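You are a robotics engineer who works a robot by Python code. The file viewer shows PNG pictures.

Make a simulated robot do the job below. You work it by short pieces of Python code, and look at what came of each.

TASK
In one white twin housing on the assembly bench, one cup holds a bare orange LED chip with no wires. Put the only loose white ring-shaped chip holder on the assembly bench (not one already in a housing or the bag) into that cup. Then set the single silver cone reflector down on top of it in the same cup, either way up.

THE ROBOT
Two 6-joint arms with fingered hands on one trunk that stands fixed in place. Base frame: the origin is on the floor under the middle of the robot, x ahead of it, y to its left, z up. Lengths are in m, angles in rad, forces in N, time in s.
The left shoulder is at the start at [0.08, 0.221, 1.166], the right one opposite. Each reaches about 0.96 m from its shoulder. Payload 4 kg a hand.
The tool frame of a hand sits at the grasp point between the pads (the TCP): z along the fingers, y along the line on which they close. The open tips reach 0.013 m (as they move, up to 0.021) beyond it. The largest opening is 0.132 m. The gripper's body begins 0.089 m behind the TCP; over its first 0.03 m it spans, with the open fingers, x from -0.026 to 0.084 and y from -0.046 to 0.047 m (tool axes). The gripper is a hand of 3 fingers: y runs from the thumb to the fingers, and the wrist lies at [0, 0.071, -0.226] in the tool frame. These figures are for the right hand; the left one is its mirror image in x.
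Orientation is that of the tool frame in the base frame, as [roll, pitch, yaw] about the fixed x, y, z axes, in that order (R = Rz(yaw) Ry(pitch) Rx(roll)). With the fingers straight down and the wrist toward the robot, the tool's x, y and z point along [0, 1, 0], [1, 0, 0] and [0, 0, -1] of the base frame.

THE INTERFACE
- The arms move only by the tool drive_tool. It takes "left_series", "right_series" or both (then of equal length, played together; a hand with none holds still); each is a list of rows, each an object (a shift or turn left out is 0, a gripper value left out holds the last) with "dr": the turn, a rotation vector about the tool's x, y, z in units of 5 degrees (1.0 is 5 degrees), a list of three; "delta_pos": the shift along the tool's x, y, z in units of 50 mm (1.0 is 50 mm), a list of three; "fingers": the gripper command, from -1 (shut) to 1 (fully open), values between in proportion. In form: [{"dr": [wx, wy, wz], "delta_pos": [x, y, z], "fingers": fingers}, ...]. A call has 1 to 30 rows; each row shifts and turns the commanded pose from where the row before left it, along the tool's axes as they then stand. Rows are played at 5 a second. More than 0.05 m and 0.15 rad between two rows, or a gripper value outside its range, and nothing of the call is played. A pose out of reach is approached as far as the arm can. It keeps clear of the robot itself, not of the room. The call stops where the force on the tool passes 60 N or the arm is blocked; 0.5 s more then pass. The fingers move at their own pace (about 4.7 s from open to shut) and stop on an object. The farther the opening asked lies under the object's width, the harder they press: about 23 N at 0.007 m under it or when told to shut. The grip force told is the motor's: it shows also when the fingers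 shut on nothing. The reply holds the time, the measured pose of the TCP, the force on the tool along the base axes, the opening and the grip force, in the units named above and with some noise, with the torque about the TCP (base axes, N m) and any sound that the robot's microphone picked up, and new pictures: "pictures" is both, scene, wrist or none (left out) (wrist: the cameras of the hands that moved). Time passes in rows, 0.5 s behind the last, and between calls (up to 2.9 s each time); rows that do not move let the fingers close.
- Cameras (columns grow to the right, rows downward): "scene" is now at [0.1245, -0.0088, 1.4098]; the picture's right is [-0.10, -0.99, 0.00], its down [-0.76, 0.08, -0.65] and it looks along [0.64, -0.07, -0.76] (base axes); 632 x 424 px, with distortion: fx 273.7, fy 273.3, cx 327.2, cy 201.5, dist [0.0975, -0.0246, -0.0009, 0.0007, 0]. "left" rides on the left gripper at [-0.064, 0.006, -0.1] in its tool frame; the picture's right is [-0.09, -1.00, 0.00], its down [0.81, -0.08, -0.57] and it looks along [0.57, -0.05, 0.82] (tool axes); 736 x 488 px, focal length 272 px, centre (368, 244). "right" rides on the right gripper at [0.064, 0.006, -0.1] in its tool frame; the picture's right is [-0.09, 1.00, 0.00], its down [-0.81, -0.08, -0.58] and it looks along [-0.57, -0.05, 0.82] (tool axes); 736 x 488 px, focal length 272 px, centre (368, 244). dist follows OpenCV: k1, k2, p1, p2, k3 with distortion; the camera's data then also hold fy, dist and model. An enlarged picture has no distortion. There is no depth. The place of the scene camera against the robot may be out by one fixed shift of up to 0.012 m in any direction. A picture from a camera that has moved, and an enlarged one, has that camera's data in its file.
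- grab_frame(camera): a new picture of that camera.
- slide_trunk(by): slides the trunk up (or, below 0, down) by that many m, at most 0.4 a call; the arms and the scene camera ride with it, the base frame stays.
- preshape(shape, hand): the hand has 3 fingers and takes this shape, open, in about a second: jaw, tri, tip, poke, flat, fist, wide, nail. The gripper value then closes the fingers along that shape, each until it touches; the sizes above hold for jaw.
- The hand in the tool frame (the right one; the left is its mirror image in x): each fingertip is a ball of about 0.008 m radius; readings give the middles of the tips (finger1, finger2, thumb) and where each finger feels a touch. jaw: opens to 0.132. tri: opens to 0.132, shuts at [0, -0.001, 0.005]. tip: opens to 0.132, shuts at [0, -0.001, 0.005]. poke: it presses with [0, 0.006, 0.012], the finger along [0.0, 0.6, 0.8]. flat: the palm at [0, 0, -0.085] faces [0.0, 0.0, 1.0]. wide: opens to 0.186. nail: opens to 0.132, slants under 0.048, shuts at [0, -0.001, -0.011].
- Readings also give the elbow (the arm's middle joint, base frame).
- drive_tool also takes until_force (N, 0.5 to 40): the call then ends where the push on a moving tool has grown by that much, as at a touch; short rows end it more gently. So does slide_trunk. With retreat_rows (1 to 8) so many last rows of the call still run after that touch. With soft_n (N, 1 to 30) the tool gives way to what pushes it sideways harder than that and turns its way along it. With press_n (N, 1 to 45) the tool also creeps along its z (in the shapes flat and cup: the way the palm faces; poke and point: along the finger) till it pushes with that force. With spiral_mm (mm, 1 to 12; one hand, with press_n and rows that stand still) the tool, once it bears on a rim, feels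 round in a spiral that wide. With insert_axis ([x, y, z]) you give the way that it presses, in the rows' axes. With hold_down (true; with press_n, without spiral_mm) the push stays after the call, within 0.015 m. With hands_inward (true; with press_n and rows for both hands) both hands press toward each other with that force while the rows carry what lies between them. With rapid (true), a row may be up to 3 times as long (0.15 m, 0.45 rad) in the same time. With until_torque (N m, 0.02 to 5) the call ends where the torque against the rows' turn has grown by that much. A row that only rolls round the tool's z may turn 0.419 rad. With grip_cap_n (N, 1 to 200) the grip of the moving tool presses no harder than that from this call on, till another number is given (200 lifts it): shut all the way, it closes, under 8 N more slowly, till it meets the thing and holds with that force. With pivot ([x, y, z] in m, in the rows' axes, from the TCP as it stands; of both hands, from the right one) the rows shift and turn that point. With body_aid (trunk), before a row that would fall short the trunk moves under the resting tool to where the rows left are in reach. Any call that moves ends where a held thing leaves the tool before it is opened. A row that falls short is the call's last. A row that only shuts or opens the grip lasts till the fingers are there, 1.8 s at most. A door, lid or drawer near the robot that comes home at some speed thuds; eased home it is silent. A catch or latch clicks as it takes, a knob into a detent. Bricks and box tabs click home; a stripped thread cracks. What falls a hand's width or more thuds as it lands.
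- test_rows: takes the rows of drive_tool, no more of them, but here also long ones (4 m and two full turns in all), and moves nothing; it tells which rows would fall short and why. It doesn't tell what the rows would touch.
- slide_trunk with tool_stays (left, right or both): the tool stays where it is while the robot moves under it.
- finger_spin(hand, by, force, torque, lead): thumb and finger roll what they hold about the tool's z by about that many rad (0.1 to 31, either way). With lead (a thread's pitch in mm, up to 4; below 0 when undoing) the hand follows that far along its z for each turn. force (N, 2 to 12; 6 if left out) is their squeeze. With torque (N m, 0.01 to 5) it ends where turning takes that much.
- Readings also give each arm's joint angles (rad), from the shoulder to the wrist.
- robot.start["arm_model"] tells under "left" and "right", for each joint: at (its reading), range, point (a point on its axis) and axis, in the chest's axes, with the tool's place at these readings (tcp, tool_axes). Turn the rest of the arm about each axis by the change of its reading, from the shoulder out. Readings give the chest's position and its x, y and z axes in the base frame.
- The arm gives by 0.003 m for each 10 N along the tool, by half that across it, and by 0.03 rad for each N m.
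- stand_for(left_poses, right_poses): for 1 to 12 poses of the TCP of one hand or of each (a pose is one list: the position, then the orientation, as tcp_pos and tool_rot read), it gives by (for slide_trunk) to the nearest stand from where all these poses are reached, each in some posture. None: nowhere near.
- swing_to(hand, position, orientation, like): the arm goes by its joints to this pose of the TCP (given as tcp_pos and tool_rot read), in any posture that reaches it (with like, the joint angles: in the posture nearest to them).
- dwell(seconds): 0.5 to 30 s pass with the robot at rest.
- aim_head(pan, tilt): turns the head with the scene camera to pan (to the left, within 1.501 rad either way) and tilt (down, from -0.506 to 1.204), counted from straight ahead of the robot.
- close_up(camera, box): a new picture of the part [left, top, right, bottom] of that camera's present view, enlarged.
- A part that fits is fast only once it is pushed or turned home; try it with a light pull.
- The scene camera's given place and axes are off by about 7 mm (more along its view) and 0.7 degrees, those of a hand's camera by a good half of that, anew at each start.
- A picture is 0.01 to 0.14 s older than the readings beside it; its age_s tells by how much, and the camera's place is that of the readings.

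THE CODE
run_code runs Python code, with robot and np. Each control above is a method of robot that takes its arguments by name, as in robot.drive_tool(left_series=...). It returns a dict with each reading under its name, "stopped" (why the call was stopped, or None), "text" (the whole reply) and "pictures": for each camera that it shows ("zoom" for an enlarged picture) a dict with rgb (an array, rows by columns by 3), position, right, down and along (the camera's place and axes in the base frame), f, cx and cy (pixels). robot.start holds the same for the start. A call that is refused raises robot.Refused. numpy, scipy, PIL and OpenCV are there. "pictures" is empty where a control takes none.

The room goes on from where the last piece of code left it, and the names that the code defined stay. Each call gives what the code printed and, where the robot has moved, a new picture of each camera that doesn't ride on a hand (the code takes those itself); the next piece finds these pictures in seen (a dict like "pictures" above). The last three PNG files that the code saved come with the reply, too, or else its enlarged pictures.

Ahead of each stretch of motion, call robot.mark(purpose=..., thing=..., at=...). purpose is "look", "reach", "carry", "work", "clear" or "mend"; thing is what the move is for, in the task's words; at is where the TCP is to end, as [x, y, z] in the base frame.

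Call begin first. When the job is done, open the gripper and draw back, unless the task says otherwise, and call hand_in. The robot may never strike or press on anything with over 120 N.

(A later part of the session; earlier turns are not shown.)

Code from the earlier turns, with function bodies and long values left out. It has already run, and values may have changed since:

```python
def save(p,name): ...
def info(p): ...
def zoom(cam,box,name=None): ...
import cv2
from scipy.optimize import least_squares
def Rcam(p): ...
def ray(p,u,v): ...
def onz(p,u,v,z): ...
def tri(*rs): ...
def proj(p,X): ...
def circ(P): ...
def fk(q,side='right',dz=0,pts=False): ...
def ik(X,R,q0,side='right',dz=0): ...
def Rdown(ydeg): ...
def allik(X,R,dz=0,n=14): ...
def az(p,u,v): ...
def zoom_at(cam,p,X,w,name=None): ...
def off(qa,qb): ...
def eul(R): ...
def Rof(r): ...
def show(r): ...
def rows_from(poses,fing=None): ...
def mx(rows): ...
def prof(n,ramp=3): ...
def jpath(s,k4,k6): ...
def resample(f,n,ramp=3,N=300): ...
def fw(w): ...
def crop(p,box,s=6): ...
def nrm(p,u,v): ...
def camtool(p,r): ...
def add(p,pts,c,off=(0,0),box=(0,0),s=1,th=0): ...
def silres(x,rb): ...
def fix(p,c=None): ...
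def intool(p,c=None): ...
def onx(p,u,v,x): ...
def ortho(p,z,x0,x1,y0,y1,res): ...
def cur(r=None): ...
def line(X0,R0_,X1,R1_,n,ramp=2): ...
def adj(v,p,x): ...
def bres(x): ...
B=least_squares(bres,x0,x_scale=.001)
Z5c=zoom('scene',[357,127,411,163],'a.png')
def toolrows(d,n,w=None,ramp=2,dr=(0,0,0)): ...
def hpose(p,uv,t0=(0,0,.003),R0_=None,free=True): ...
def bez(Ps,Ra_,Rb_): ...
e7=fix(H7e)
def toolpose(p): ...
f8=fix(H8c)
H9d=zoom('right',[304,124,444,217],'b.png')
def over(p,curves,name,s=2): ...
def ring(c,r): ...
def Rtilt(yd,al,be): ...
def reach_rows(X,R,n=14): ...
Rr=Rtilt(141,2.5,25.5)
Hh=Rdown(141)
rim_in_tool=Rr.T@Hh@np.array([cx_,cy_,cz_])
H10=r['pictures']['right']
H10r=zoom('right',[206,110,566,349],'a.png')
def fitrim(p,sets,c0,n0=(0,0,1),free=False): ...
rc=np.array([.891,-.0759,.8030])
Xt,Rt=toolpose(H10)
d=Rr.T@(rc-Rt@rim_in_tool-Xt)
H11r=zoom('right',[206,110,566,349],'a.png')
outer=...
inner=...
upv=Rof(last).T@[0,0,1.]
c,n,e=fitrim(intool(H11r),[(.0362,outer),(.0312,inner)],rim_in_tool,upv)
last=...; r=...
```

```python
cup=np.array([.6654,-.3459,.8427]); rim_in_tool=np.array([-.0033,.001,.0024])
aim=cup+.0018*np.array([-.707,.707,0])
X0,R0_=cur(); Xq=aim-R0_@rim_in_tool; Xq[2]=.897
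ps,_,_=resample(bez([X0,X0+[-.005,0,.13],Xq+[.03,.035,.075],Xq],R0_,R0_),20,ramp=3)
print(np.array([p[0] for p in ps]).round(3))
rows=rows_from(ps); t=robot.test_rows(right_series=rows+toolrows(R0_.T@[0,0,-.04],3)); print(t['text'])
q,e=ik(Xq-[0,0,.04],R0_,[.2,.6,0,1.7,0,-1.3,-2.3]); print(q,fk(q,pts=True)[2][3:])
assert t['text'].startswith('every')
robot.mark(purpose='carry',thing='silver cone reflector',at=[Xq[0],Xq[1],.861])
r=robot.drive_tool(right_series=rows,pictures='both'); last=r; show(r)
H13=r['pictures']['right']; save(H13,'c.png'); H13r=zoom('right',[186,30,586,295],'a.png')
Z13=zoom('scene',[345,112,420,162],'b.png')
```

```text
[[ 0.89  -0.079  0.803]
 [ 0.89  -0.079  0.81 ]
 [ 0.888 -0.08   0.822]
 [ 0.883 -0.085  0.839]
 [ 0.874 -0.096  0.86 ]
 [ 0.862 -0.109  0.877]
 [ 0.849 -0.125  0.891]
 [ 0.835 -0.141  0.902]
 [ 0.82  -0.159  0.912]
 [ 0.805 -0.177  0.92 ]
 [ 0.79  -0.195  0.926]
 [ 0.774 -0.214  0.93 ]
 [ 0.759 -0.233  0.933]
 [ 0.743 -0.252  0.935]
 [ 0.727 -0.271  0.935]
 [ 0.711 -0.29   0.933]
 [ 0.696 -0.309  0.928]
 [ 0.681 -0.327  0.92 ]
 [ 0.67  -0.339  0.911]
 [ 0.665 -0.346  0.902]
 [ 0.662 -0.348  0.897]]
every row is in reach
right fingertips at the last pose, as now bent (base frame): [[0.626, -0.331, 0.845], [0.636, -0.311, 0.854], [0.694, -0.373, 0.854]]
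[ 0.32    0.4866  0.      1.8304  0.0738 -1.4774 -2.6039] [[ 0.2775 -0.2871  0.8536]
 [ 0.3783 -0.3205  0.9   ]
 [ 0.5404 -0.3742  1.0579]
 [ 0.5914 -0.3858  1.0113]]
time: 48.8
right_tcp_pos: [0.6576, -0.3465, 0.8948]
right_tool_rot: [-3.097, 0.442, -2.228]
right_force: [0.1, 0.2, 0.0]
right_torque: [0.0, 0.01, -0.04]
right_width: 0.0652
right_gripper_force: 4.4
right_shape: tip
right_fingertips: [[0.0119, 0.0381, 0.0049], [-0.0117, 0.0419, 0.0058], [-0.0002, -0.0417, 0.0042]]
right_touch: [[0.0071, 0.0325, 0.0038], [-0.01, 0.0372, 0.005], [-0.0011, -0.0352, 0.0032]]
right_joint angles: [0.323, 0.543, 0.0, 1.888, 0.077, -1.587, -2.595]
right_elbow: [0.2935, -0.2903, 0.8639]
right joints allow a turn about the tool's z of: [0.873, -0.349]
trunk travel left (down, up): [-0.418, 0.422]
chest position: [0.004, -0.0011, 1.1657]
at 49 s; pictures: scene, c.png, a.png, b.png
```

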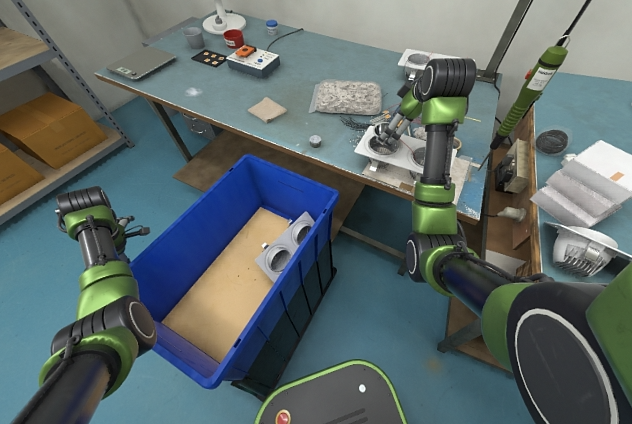

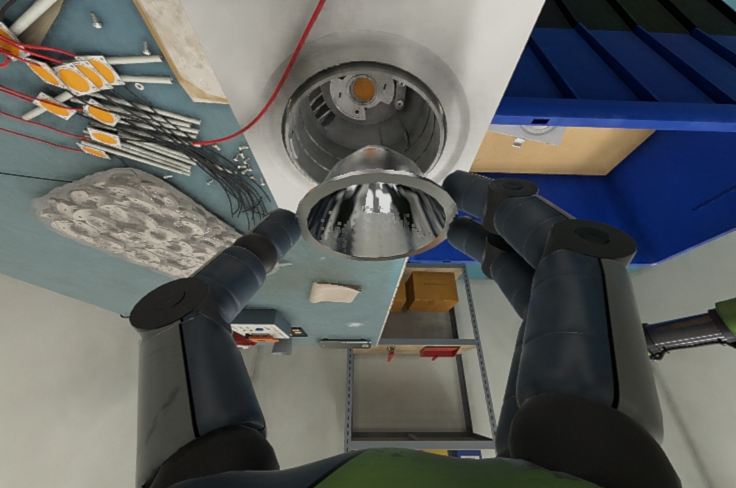

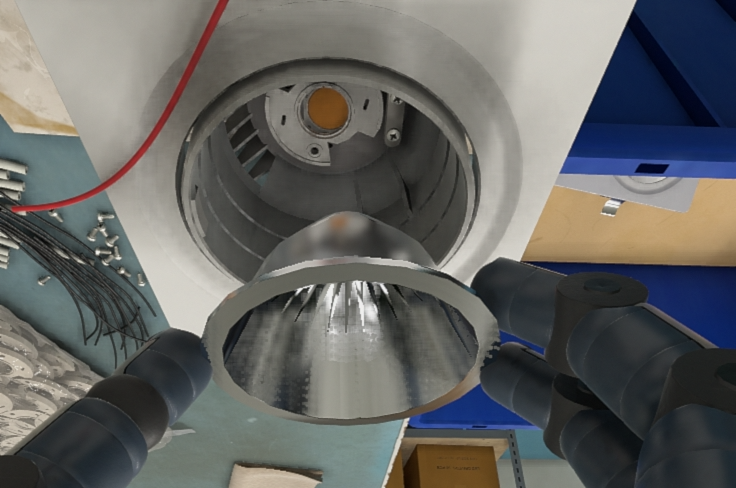

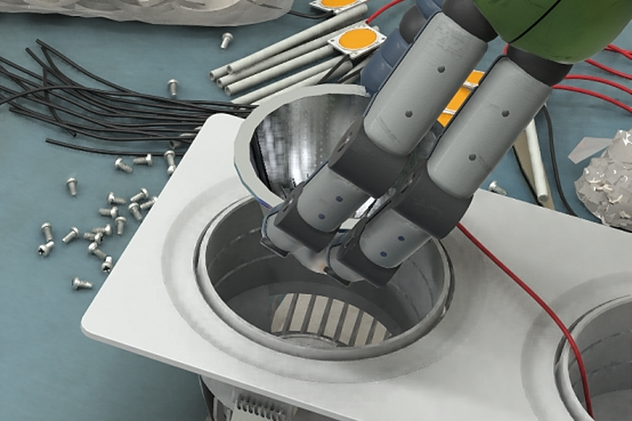

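```python
H13c=zoom('right',[265,52,465,185],'a.png')
H13f=zoom('right',[282,138,472,264],'b.png')
Z13b=zoom('scene',[358,121,410,156],'c.png')
```

```text
at 49 s; pictures: a.png, b.png, c.png
```

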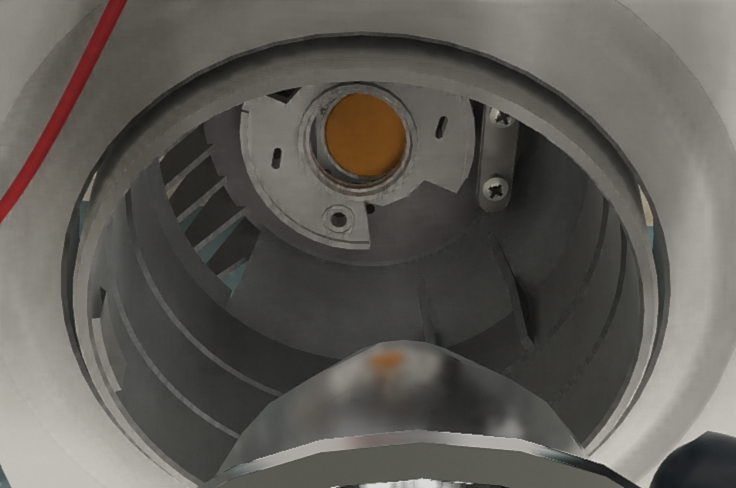

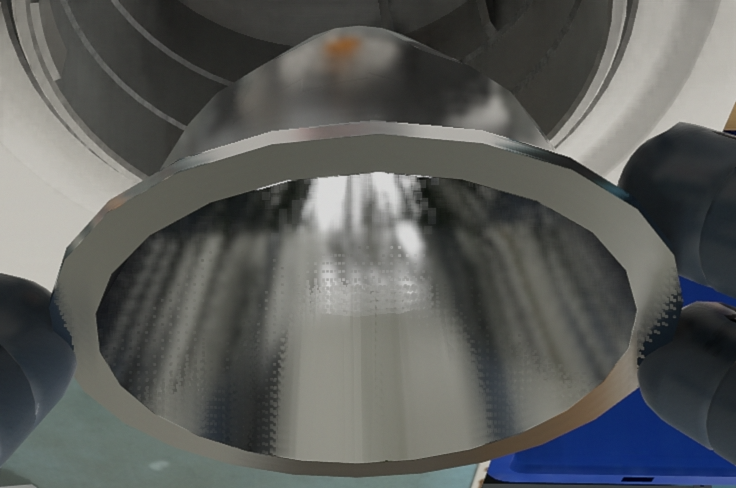

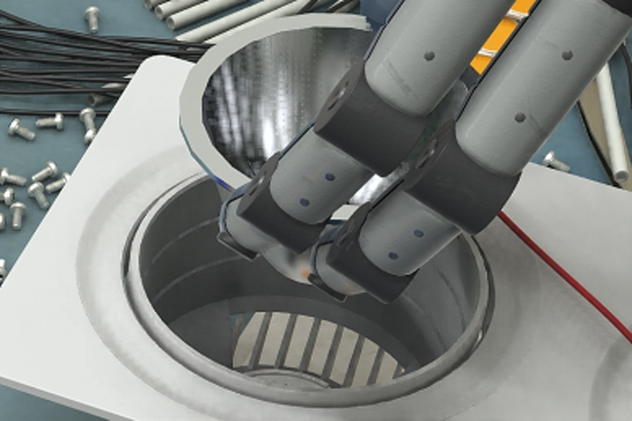

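```python
outer=[(68,254),(109,211),(173,172),(252,146),(305,137),(378,133),(470,141),(556,163),(624,199),(666,242),(590,417),(540,443),(450,469),(355,477),(265,470),(180,448),(112,415)]
inner=[(96,315),(108,280),(135,245),(188,212),(260,187),(340,173),(420,174),(490,187),(550,210),(603,245),(630,283),(636,315),(627,350),(590,395),(530,430),(450,455),(360,463),(270,456),(190,435),(130,398),(100,350)]
c13=fix(H13c); f13=fix(H13f); Xt,Rt=toolpose(H13); print(Xt)
rcn,rn,e=fitrim(f13,[(.0362,outer),(.0312,inner)],Xt,free=True); print('refl',rcn,rn,e,'tool',Rt.T@(rcn-Xt))
cin=[(88,290),(98,235),(130,187),(185,138),(245,105),(300,88),(365,82),(430,88),(490,106),(560,150),(612,205),(640,265),(644,320),(630,380),(590,443),(103,372),(135,428),(180,470)]
print('cup',fitrim(c13,[(.0408,cin)],cup),fitrim(c13,[(.0408,cin)],cup,free=True),circ([onz(c13,u,v,.8427) for u,v in cin])[:2])
print('chip',onz(c13,365,134,.786),tri(ray(c13,365,134),ray(e7,350,250),ray(f8,349,175)))
over(f13,[ring(rcn-rn*d,q) for d,q in ((.042,.0098),)],'a.png',1)
a13=adj('S4',Z13b,B.x); over(a13,[ring(rcn,.0362),ring(rcn,.0312),ring(cup,.0408)],'b.png',2)
for v in last['right_fingertips']: print(Hh.T@(Xt+Rt@np.array(v)-rcn))
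```

```text
[ 0.6587 -0.3473  0.8949]
refl [ 0.6603 -0.344   0.8945] [-0.0016  0.0198  0.9998] 0.0007999645678491776 tool [-0.0031  0.0009  0.0018]
cup (array([ 0.6652, -0.3468,  0.8424]), array([0., 0., 1.]), np.float64(0.0005091966560602026)) (array([ 0.6651, -0.347 ,  0.8426]), array([0.0078, 0.0044, 1.    ]), np.float64(0.0003908692359499283)) (array([ 0.665, -0.347]), np.float64(0.040694819098760264))
chip [ 0.6655 -0.3477  0.786 ] (array([ 0.6657, -0.3463,  0.785 ]), [0.0009748578481408286, 0.0002446201089985886, 0.0008055155292879891])
[0.0123 0.0368 0.0108]
[-0.0093  0.041   0.0017]
[ 0.0014 -0.0427  0.0016]
at 49 s; pictures: a.png, b.png
```

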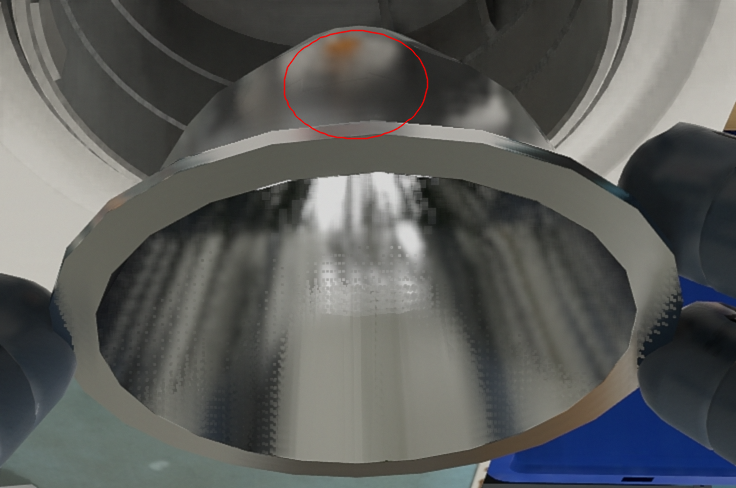

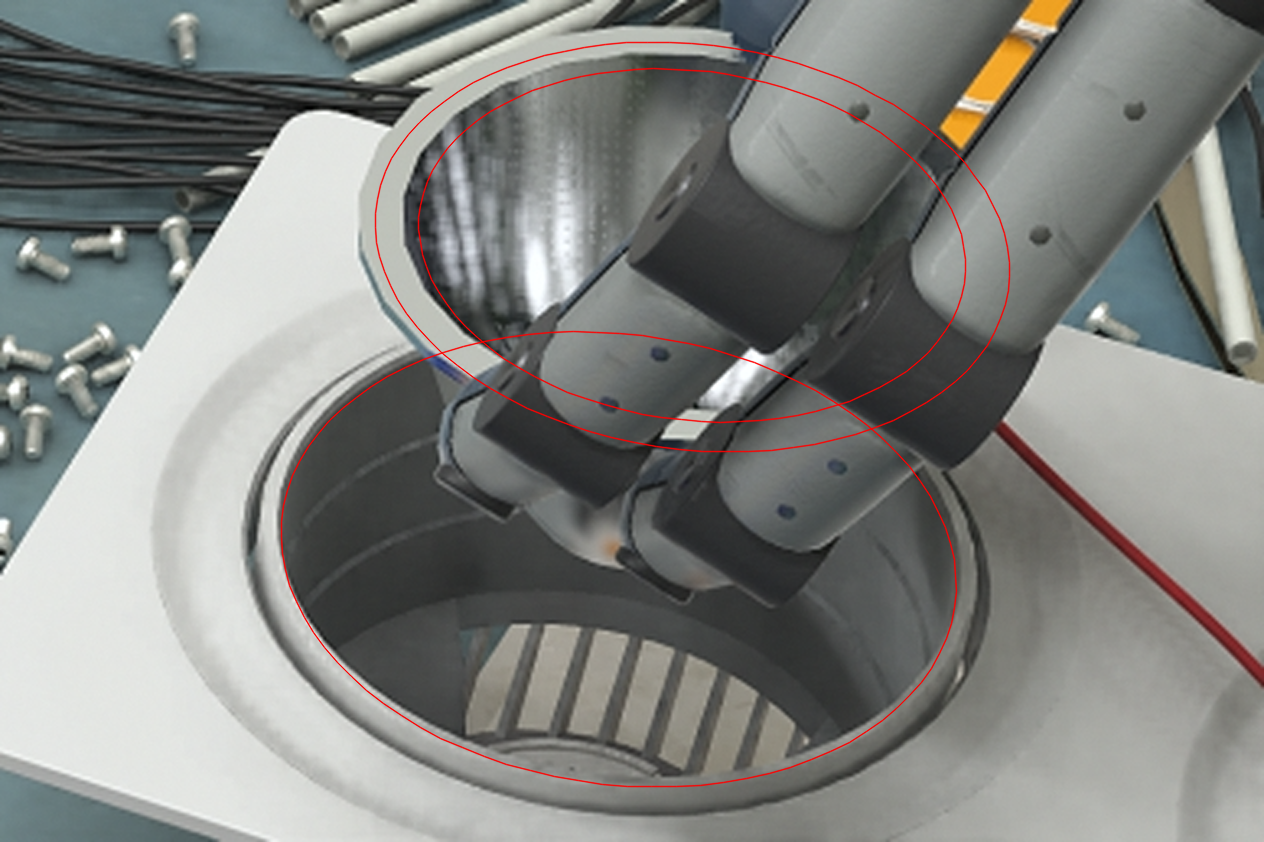

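```python
d=Rt.T@np.array([.0033,-.0018,-.0315])
r=robot.drive_tool(right_series=toolrows(d,7),pictures='wrist',until_force=2.5); last=r; show(r)
H14=r['pictures']['right']; H14c=zoom('right',[246,96,506,268],'a.png')
Z14=zoom('scene',[358,124,410,159],'b.png')
```

```text
time: 50.7
right_tcp_pos: [0.6633, -0.3499, 0.8643]
right_tool_rot: [-3.097, 0.442, -2.228]
right_force: [0.4, -0.4, 1.0]
right_torque: [0.0, -0.02, 0.02]
right_width: 0.0652
right_gripper_force: 5.2
right_shape: tip
right_fingertips: [[0.0119, 0.0381, 0.0049], [-0.0117, 0.0419, 0.0058], [-0.0002, -0.0417, 0.0042]]
right_touch: [[0.0069, 0.0334, 0.0029], [-0.0101, 0.037, 0.0053], [0.0, -0.0349, 0.0027]]
right_joint angles: [0.326, 0.499, 0.0, 1.85, 0.08, -1.504, -2.604]
right_elbow: [0.284, -0.2896, 0.8541]
right joints allow a turn about the tool's z of: [1.047, -0.349]
trunk travel left (down, up): [-0.418, 0.422]
chest position: [0.004, -0.0012, 1.1657]
at 51 s; pictures: scene, a.png, b.png
```

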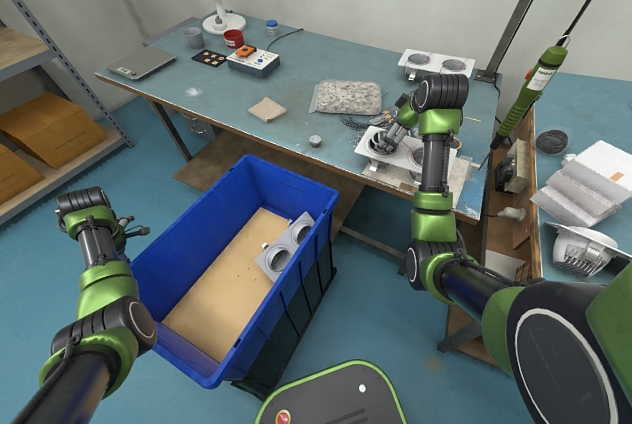

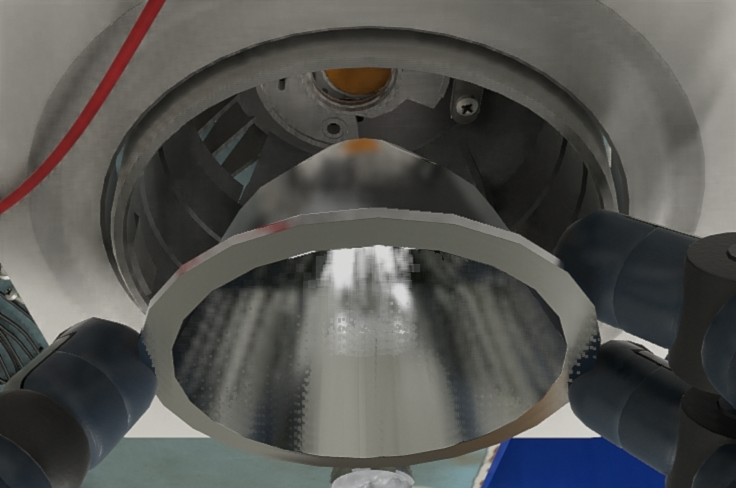

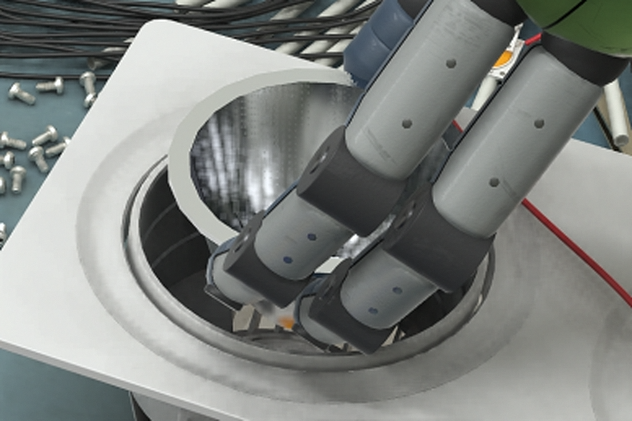

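```python
c14=fix(H14c); Xt,Rt=toolpose(H14)
cin=[(146,303),(126,262),(123,225),(135,183),(172,137),(235,96),(300,74),(365,67),(430,71),(500,94),(560,131),(595,175),(605,207)]
cc,_,e=fitrim(c14,[(.0408,cin)],cup); print('cup',cc,e,circ([onz(c14,u,v,.8425) for u,v in cin])[:2])
inner=[(172,348),(186,314),(225,282),(290,257),(370,246),(450,254),(520,283),(558,319),(567,350),(555,385),(510,421),(440,448),(365,457),(290,451),(225,429),(186,395)]
rr_,rn,e=fitrim(c14,[(.0312,inner)],Xt,rn); print('refl',rr_,e,Xt+Rt@[-.0031,.0009,.0018],'rel',rr_-cc)
print('floor hole',onz(c14,360,120,.785),onz(c13,370,209,.785),onz(e7,318,371,.785))
a14=adj('S4',Z14,B.x)
sc=circ([onz(a14,u,v,.8425) for u,v in [(160,175),(143,205),(139,240),(158,285),(205,325),(270,350),(330,356),(395,345),(450,312),(474,270)]]); print(sc)
sr=circ([onz(a14,u,v,.8425+(rr_-cc)[2]) for u,v in [(345,85),(295,82),(250,92),(212,116),(192,148),(190,175),(205,208),(238,234)]]); print(sr, sr[0]-sc[0])
print(fitrim(a14,[(.0312,[(345,85),(295,82),(250,92),(212,116),(192,148),(190,175),(205,208),(238,234),(335,258)]),(.0362,[(340,70),(290,68),(240,80),(197,105),(172,140),(168,175),(183,213),(215,242),(325,272)])],rr_))
over(a14,[ring(rr_-cc+[*sc[0],.8425],.0362),ring(rr_-cc+[*sc[0],.8425],.0312),ring([*sc[0],.8425],.0408)],'b.png',2)
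```

```text
cup [ 0.6646 -0.3452  0.8433] 0.0002101132662035779 (array([ 0.6652, -0.3445]), np.float64(0.04118706065824295))
refl [ 0.6646 -0.3447  0.8639] 0.00048312444881642297 [ 0.6643 -0.3449  0.8642] rel [0.     0.0005 0.0206]
floor hole [ 0.6754 -0.3335  0.785 ] [ 0.6755 -0.3362  0.785 ] [ 0.6763 -0.3352  0.785 ]
(array([ 0.6662, -0.3455]), np.float64(0.040764096629494435), array([ 0.0001, -0.0002, -0.0001,  0.0001,  0.    ,  0.    , -0.    , -0.0001, -0.0001,  0.0001]))
(array([ 0.6665, -0.3476]), np.float64(0.03263643744940658), array([-0.0001,  0.0002,  0.0001, -0.0003, -0.0002,  0.0002,  0.0004, -0.0003])) [ 0.0003 -0.002 ]
(array([ 0.6545, -0.339 ,  0.8756]), array([0., 0., 1.]), np.float64(0.001034115165938064))
at 51 s; pictures: b.png
```

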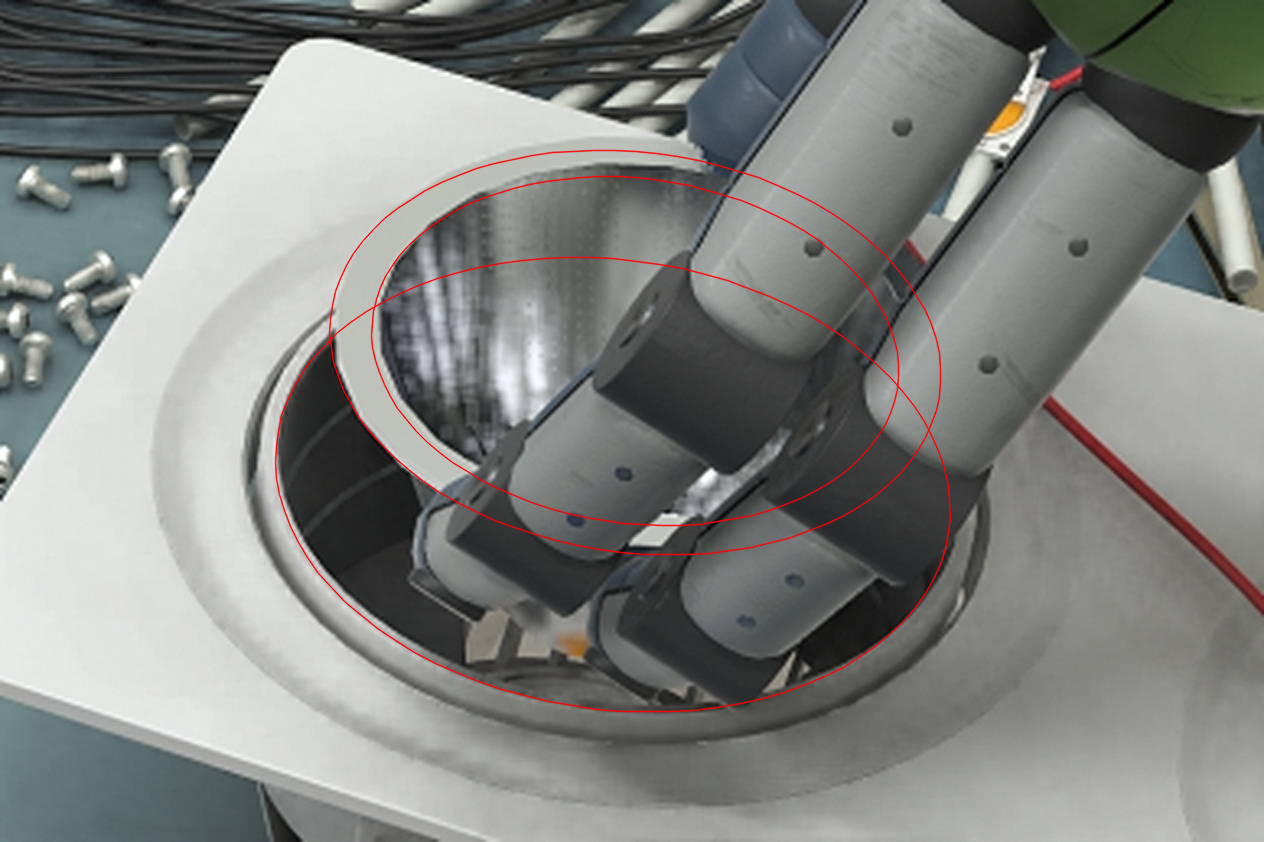

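```python
d=Rt.T@np.array([-.0012,.0013,-.0008])
rows=toolrows(d,1)+[{}]*2+[{'fingers':fw(.080)}]*2
r=robot.drive_tool(right_series=rows,pictures='wrist'); last=r; show(r)
H15=r['pictures']['right']; H15c=zoom('right',[246,96,506,268],'a.png')
Z15=zoom('scene',[358,124,410,159],'b.png')
```

```text
time: 52.6
right_tcp_pos: [0.6619, -0.3478, 0.8628]
right_tool_rot: [-3.097, 0.442, -2.228]
right_force: [0.1, 0.8, 0.4]
right_mean force: [0.02, -0.02, -0.07]
right_torque: [-0.03, 0.03, -0.02]
right_width: 0.0797
right_gripper_force: 0.0
right_shape: tip
right_fingertips: [[0.0122, 0.0477, 0.0043], [-0.0123, 0.0481, 0.0062], [0.0, -0.0483, 0.0036]]
right_joint angles: [0.325, 0.494, 0.0, 1.854, 0.079, -1.503, -2.604]
right_elbow: [0.2792, -0.2904, 0.8524]
right joints allow a turn about the tool's z of: [1.047, -0.349]
trunk travel left (down, up): [-0.418, 0.422]
chest position: [0.004, -0.0011, 1.1657]
at 53 s; pictures: scene, a.png, b.png
```

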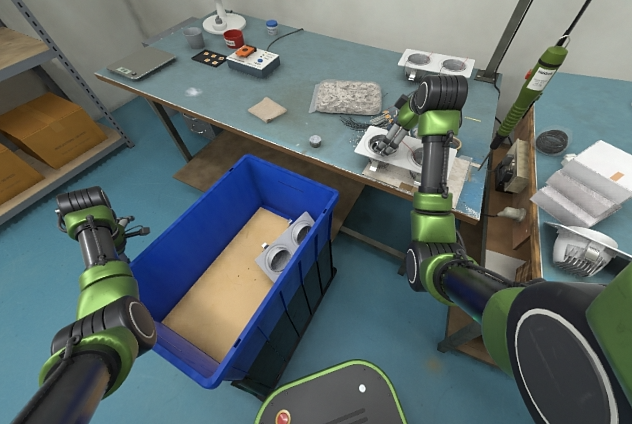

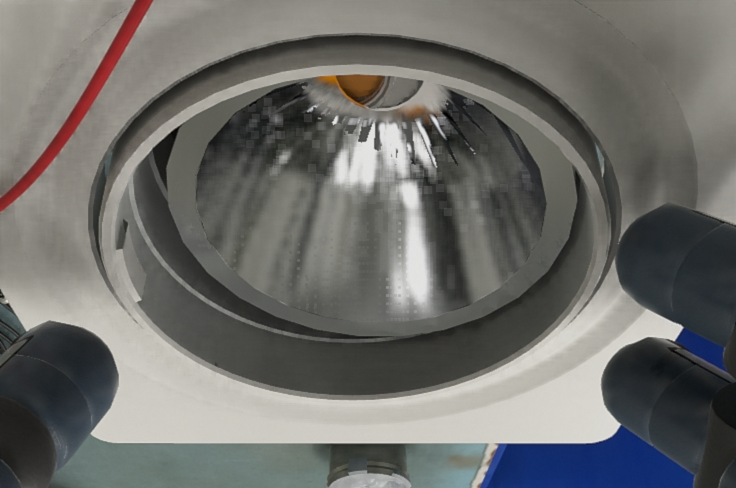

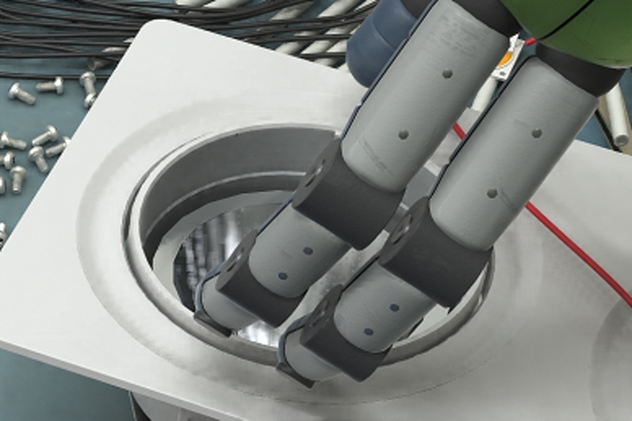

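```python
c15=fix(H15c)
cc,_,e=fitrim(c15,[(.0408,[(112,235),(125,185),(170,132),(235,96),(300,79),(355,74),(430,82),(500,106),(560,147),(590,200),(590,260),(555,322),(470,376),(355,396),(240,376),(160,328),(122,277)])],cup); print('cup',cc,e)
c_,n_,e=fitrim(c15,[(.0312,[(196,195),(204,152),(235,113),(275,90),(460,92),(510,125),(540,170),(546,215),(528,260),(480,298),(420,319),(370,323),(300,313),(240,281),(205,236)]),(.0362,[(180,128),(167,170),(171,220),(200,266),(260,310),(320,331),(375,337)])],cup-[0,0,.01],free=True)
print('refl',c_,n_,e,'rel',c_-cc,'base',c_-n_*.042-cc)
X0,R0_=cur(); Xe=X0+[0,.03,.13]
robot.mark(purpose='clear',thing='silver cone reflector',at=Xe.tolist())
ps,_,_=resample(bez([X0,X0+[0,0,.07],Xe],R0_,Rtilt(141,0,8)),9,ramp=2)
rows=rows_from(ps,[None,None]+[1.0]*7); t=robot.test_rows(right_series=rows); print(t['text'])
assert t['text'].startswith('every')
r=robot.drive_tool(right_series=rows,pictures='both'); last=r; show(r)
H16=r['pictures']['right']; H16c=zoom_at('right',fix(H16),cup-[0,0,.015],150,'a.png')
Z16=zoom('scene',[357,127,411,163],'b.png')
Z16w=zoom('scene',[250,70,490,231],'c.png')
```

```text
cup [ 0.6654 -0.3452  0.8409] 0.00040054116000486084
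refl [ 0.6621 -0.3448  0.83  ] [ 0.0483 -0.0282  0.9984] 0.0005020113215764982 rel [-0.0032  0.0004 -0.0109] base [-0.0053  0.0016 -0.0529]
every row is in reach
right fingertips at the last pose, as now bent (base frame): [[0.618, -0.297, 0.987], [0.633, -0.279, 0.989], [0.701, -0.349, 0.99]]
time: 55.0
right_tcp_pos: [0.6621, -0.317, 0.9934]
right_tool_rot: [3.141, 0.141, -2.258]
right_force: [-1.0, 0.4, -0.4]
right_torque: [0.02, 0.0, -0.03]
right_width: 0.1318
right_gripper_force: 0.2
right_shape: tip
right_fingertips: [[0.0117, 0.0737, 0.0046], [-0.012, 0.0745, 0.006], [0.0003, -0.0745, 0.0037]]
right_joint angles: [0.154, 0.838, 0.0, 1.777, -0.25, -1.927, -2.728]
right_elbow: [0.377, -0.267, 0.9424]
right joints allow a turn about the tool's z of: [0.349, -0.349]
trunk travel left (down, up): [-0.418, 0.422]
chest position: [0.0044, -0.0009, 1.1657]
at 55 s; pictures: scene, a.png, b.png, c.png
```

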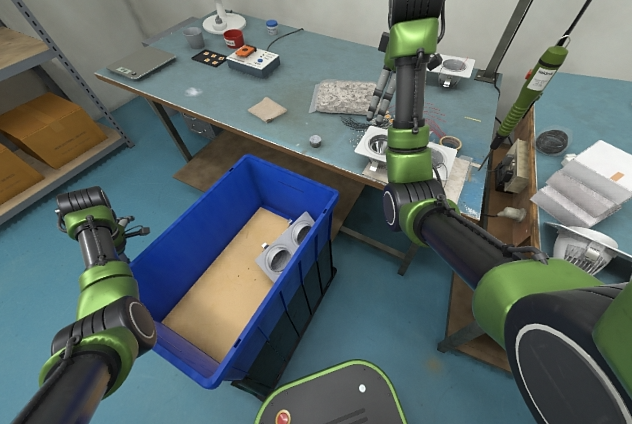

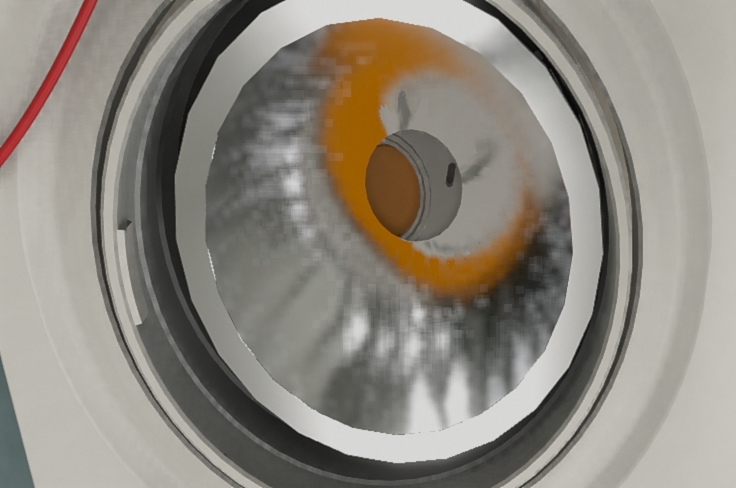

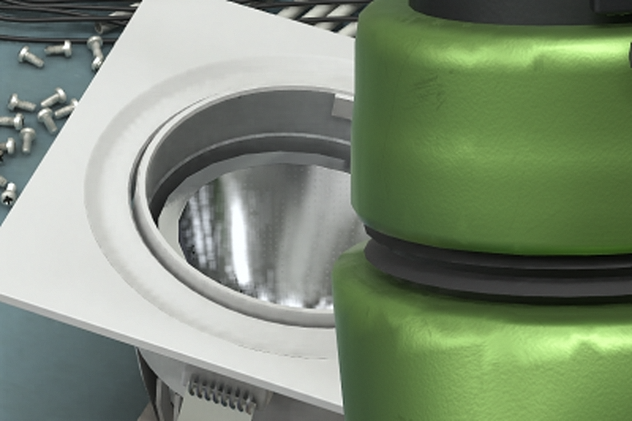

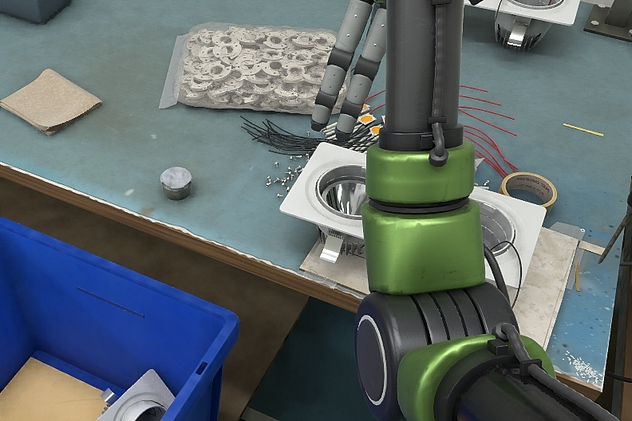

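```python
c16=fix(H16c)
inner=[(206,205),(216,137),(246,80),(294,40),(345,21),(380,18),(440,30),(500,70),(545,128),(570,200),(571,270),(550,340),(510,396),(455,428),(405,434),(340,421),(280,386),(235,328),(212,265)]
c_,n_,e=fitrim(c16,[(.0312,inner)],cup-[0,0,.01],free=True); print(c_,n_,e)
print('rim',circ([onz(c16,u,v,.8315) for u,v in inner])[:2])
print('base',circ([onz(c16,u,v,.790) for u,v in [(365,180),(377,146),(408,129),(443,143),(461,185),(450,223),(417,241),(382,225)]])[:2])
print('slot',onz(c16,451,175,.789),'before',onz(fix(H9d),490,268,.789))
print('cup',circ([onz(c16,u,v,.8425) for u,v in [(175,10),(135,90),(118,190),(130,305),(170,400),(240,478),(520,462),(580,380),(612,280),(614,190),(590,95),(530,10)]])[:2])
a16=adj('S4',Z16,B.x); print('housing shift px',cv2.phaseCorrelate(cv2.cvtColor(np.asarray(Z16['rgb']).astype(np.uint8),cv2.COLOR_RGB2GRAY)[:135,90:340].astype(np.float32),cv2.cvtColor(np.asarray(Z5c['rgb']).astype(np.uint8),cv2.COLOR_RGB2GRAY)[:135,90:340].astype(np.float32)))
save(H16,'a.png')
```

```text
[ 0.6624 -0.3444  0.8322] [ 0.0766 -0.0468  0.996 ] 0.0002673466207882766
rim (array([ 0.6622, -0.3442]), np.float64(0.031077800252289383))
base (array([ 0.6602, -0.3428]), np.float64(0.009228119743367588))
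slot [ 0.6538 -0.3389  0.789 ] before [ 0.6542 -0.3391  0.789 ]
cup (array([ 0.6645, -0.3467]), np.float64(0.041205254641958455))
housing shift px ((0.9509776481408494, 0.6994575618998908), 1.0669784389919705)
at 55 s; pictures: a.png
```

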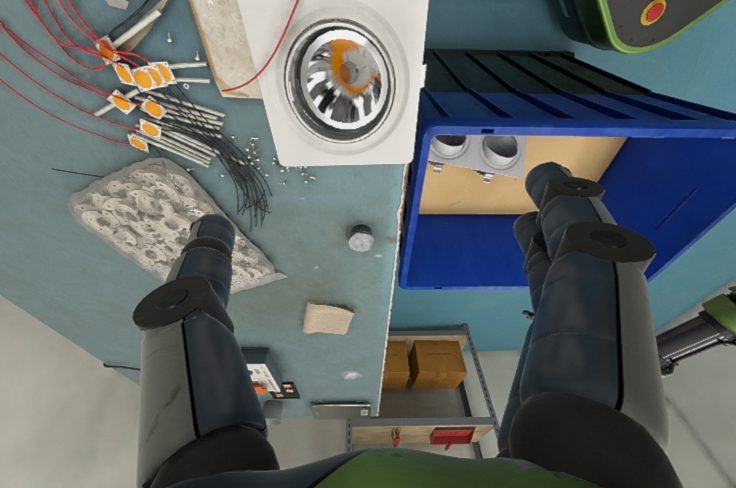

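Request:
hand_in()

```text
Handed in.
```

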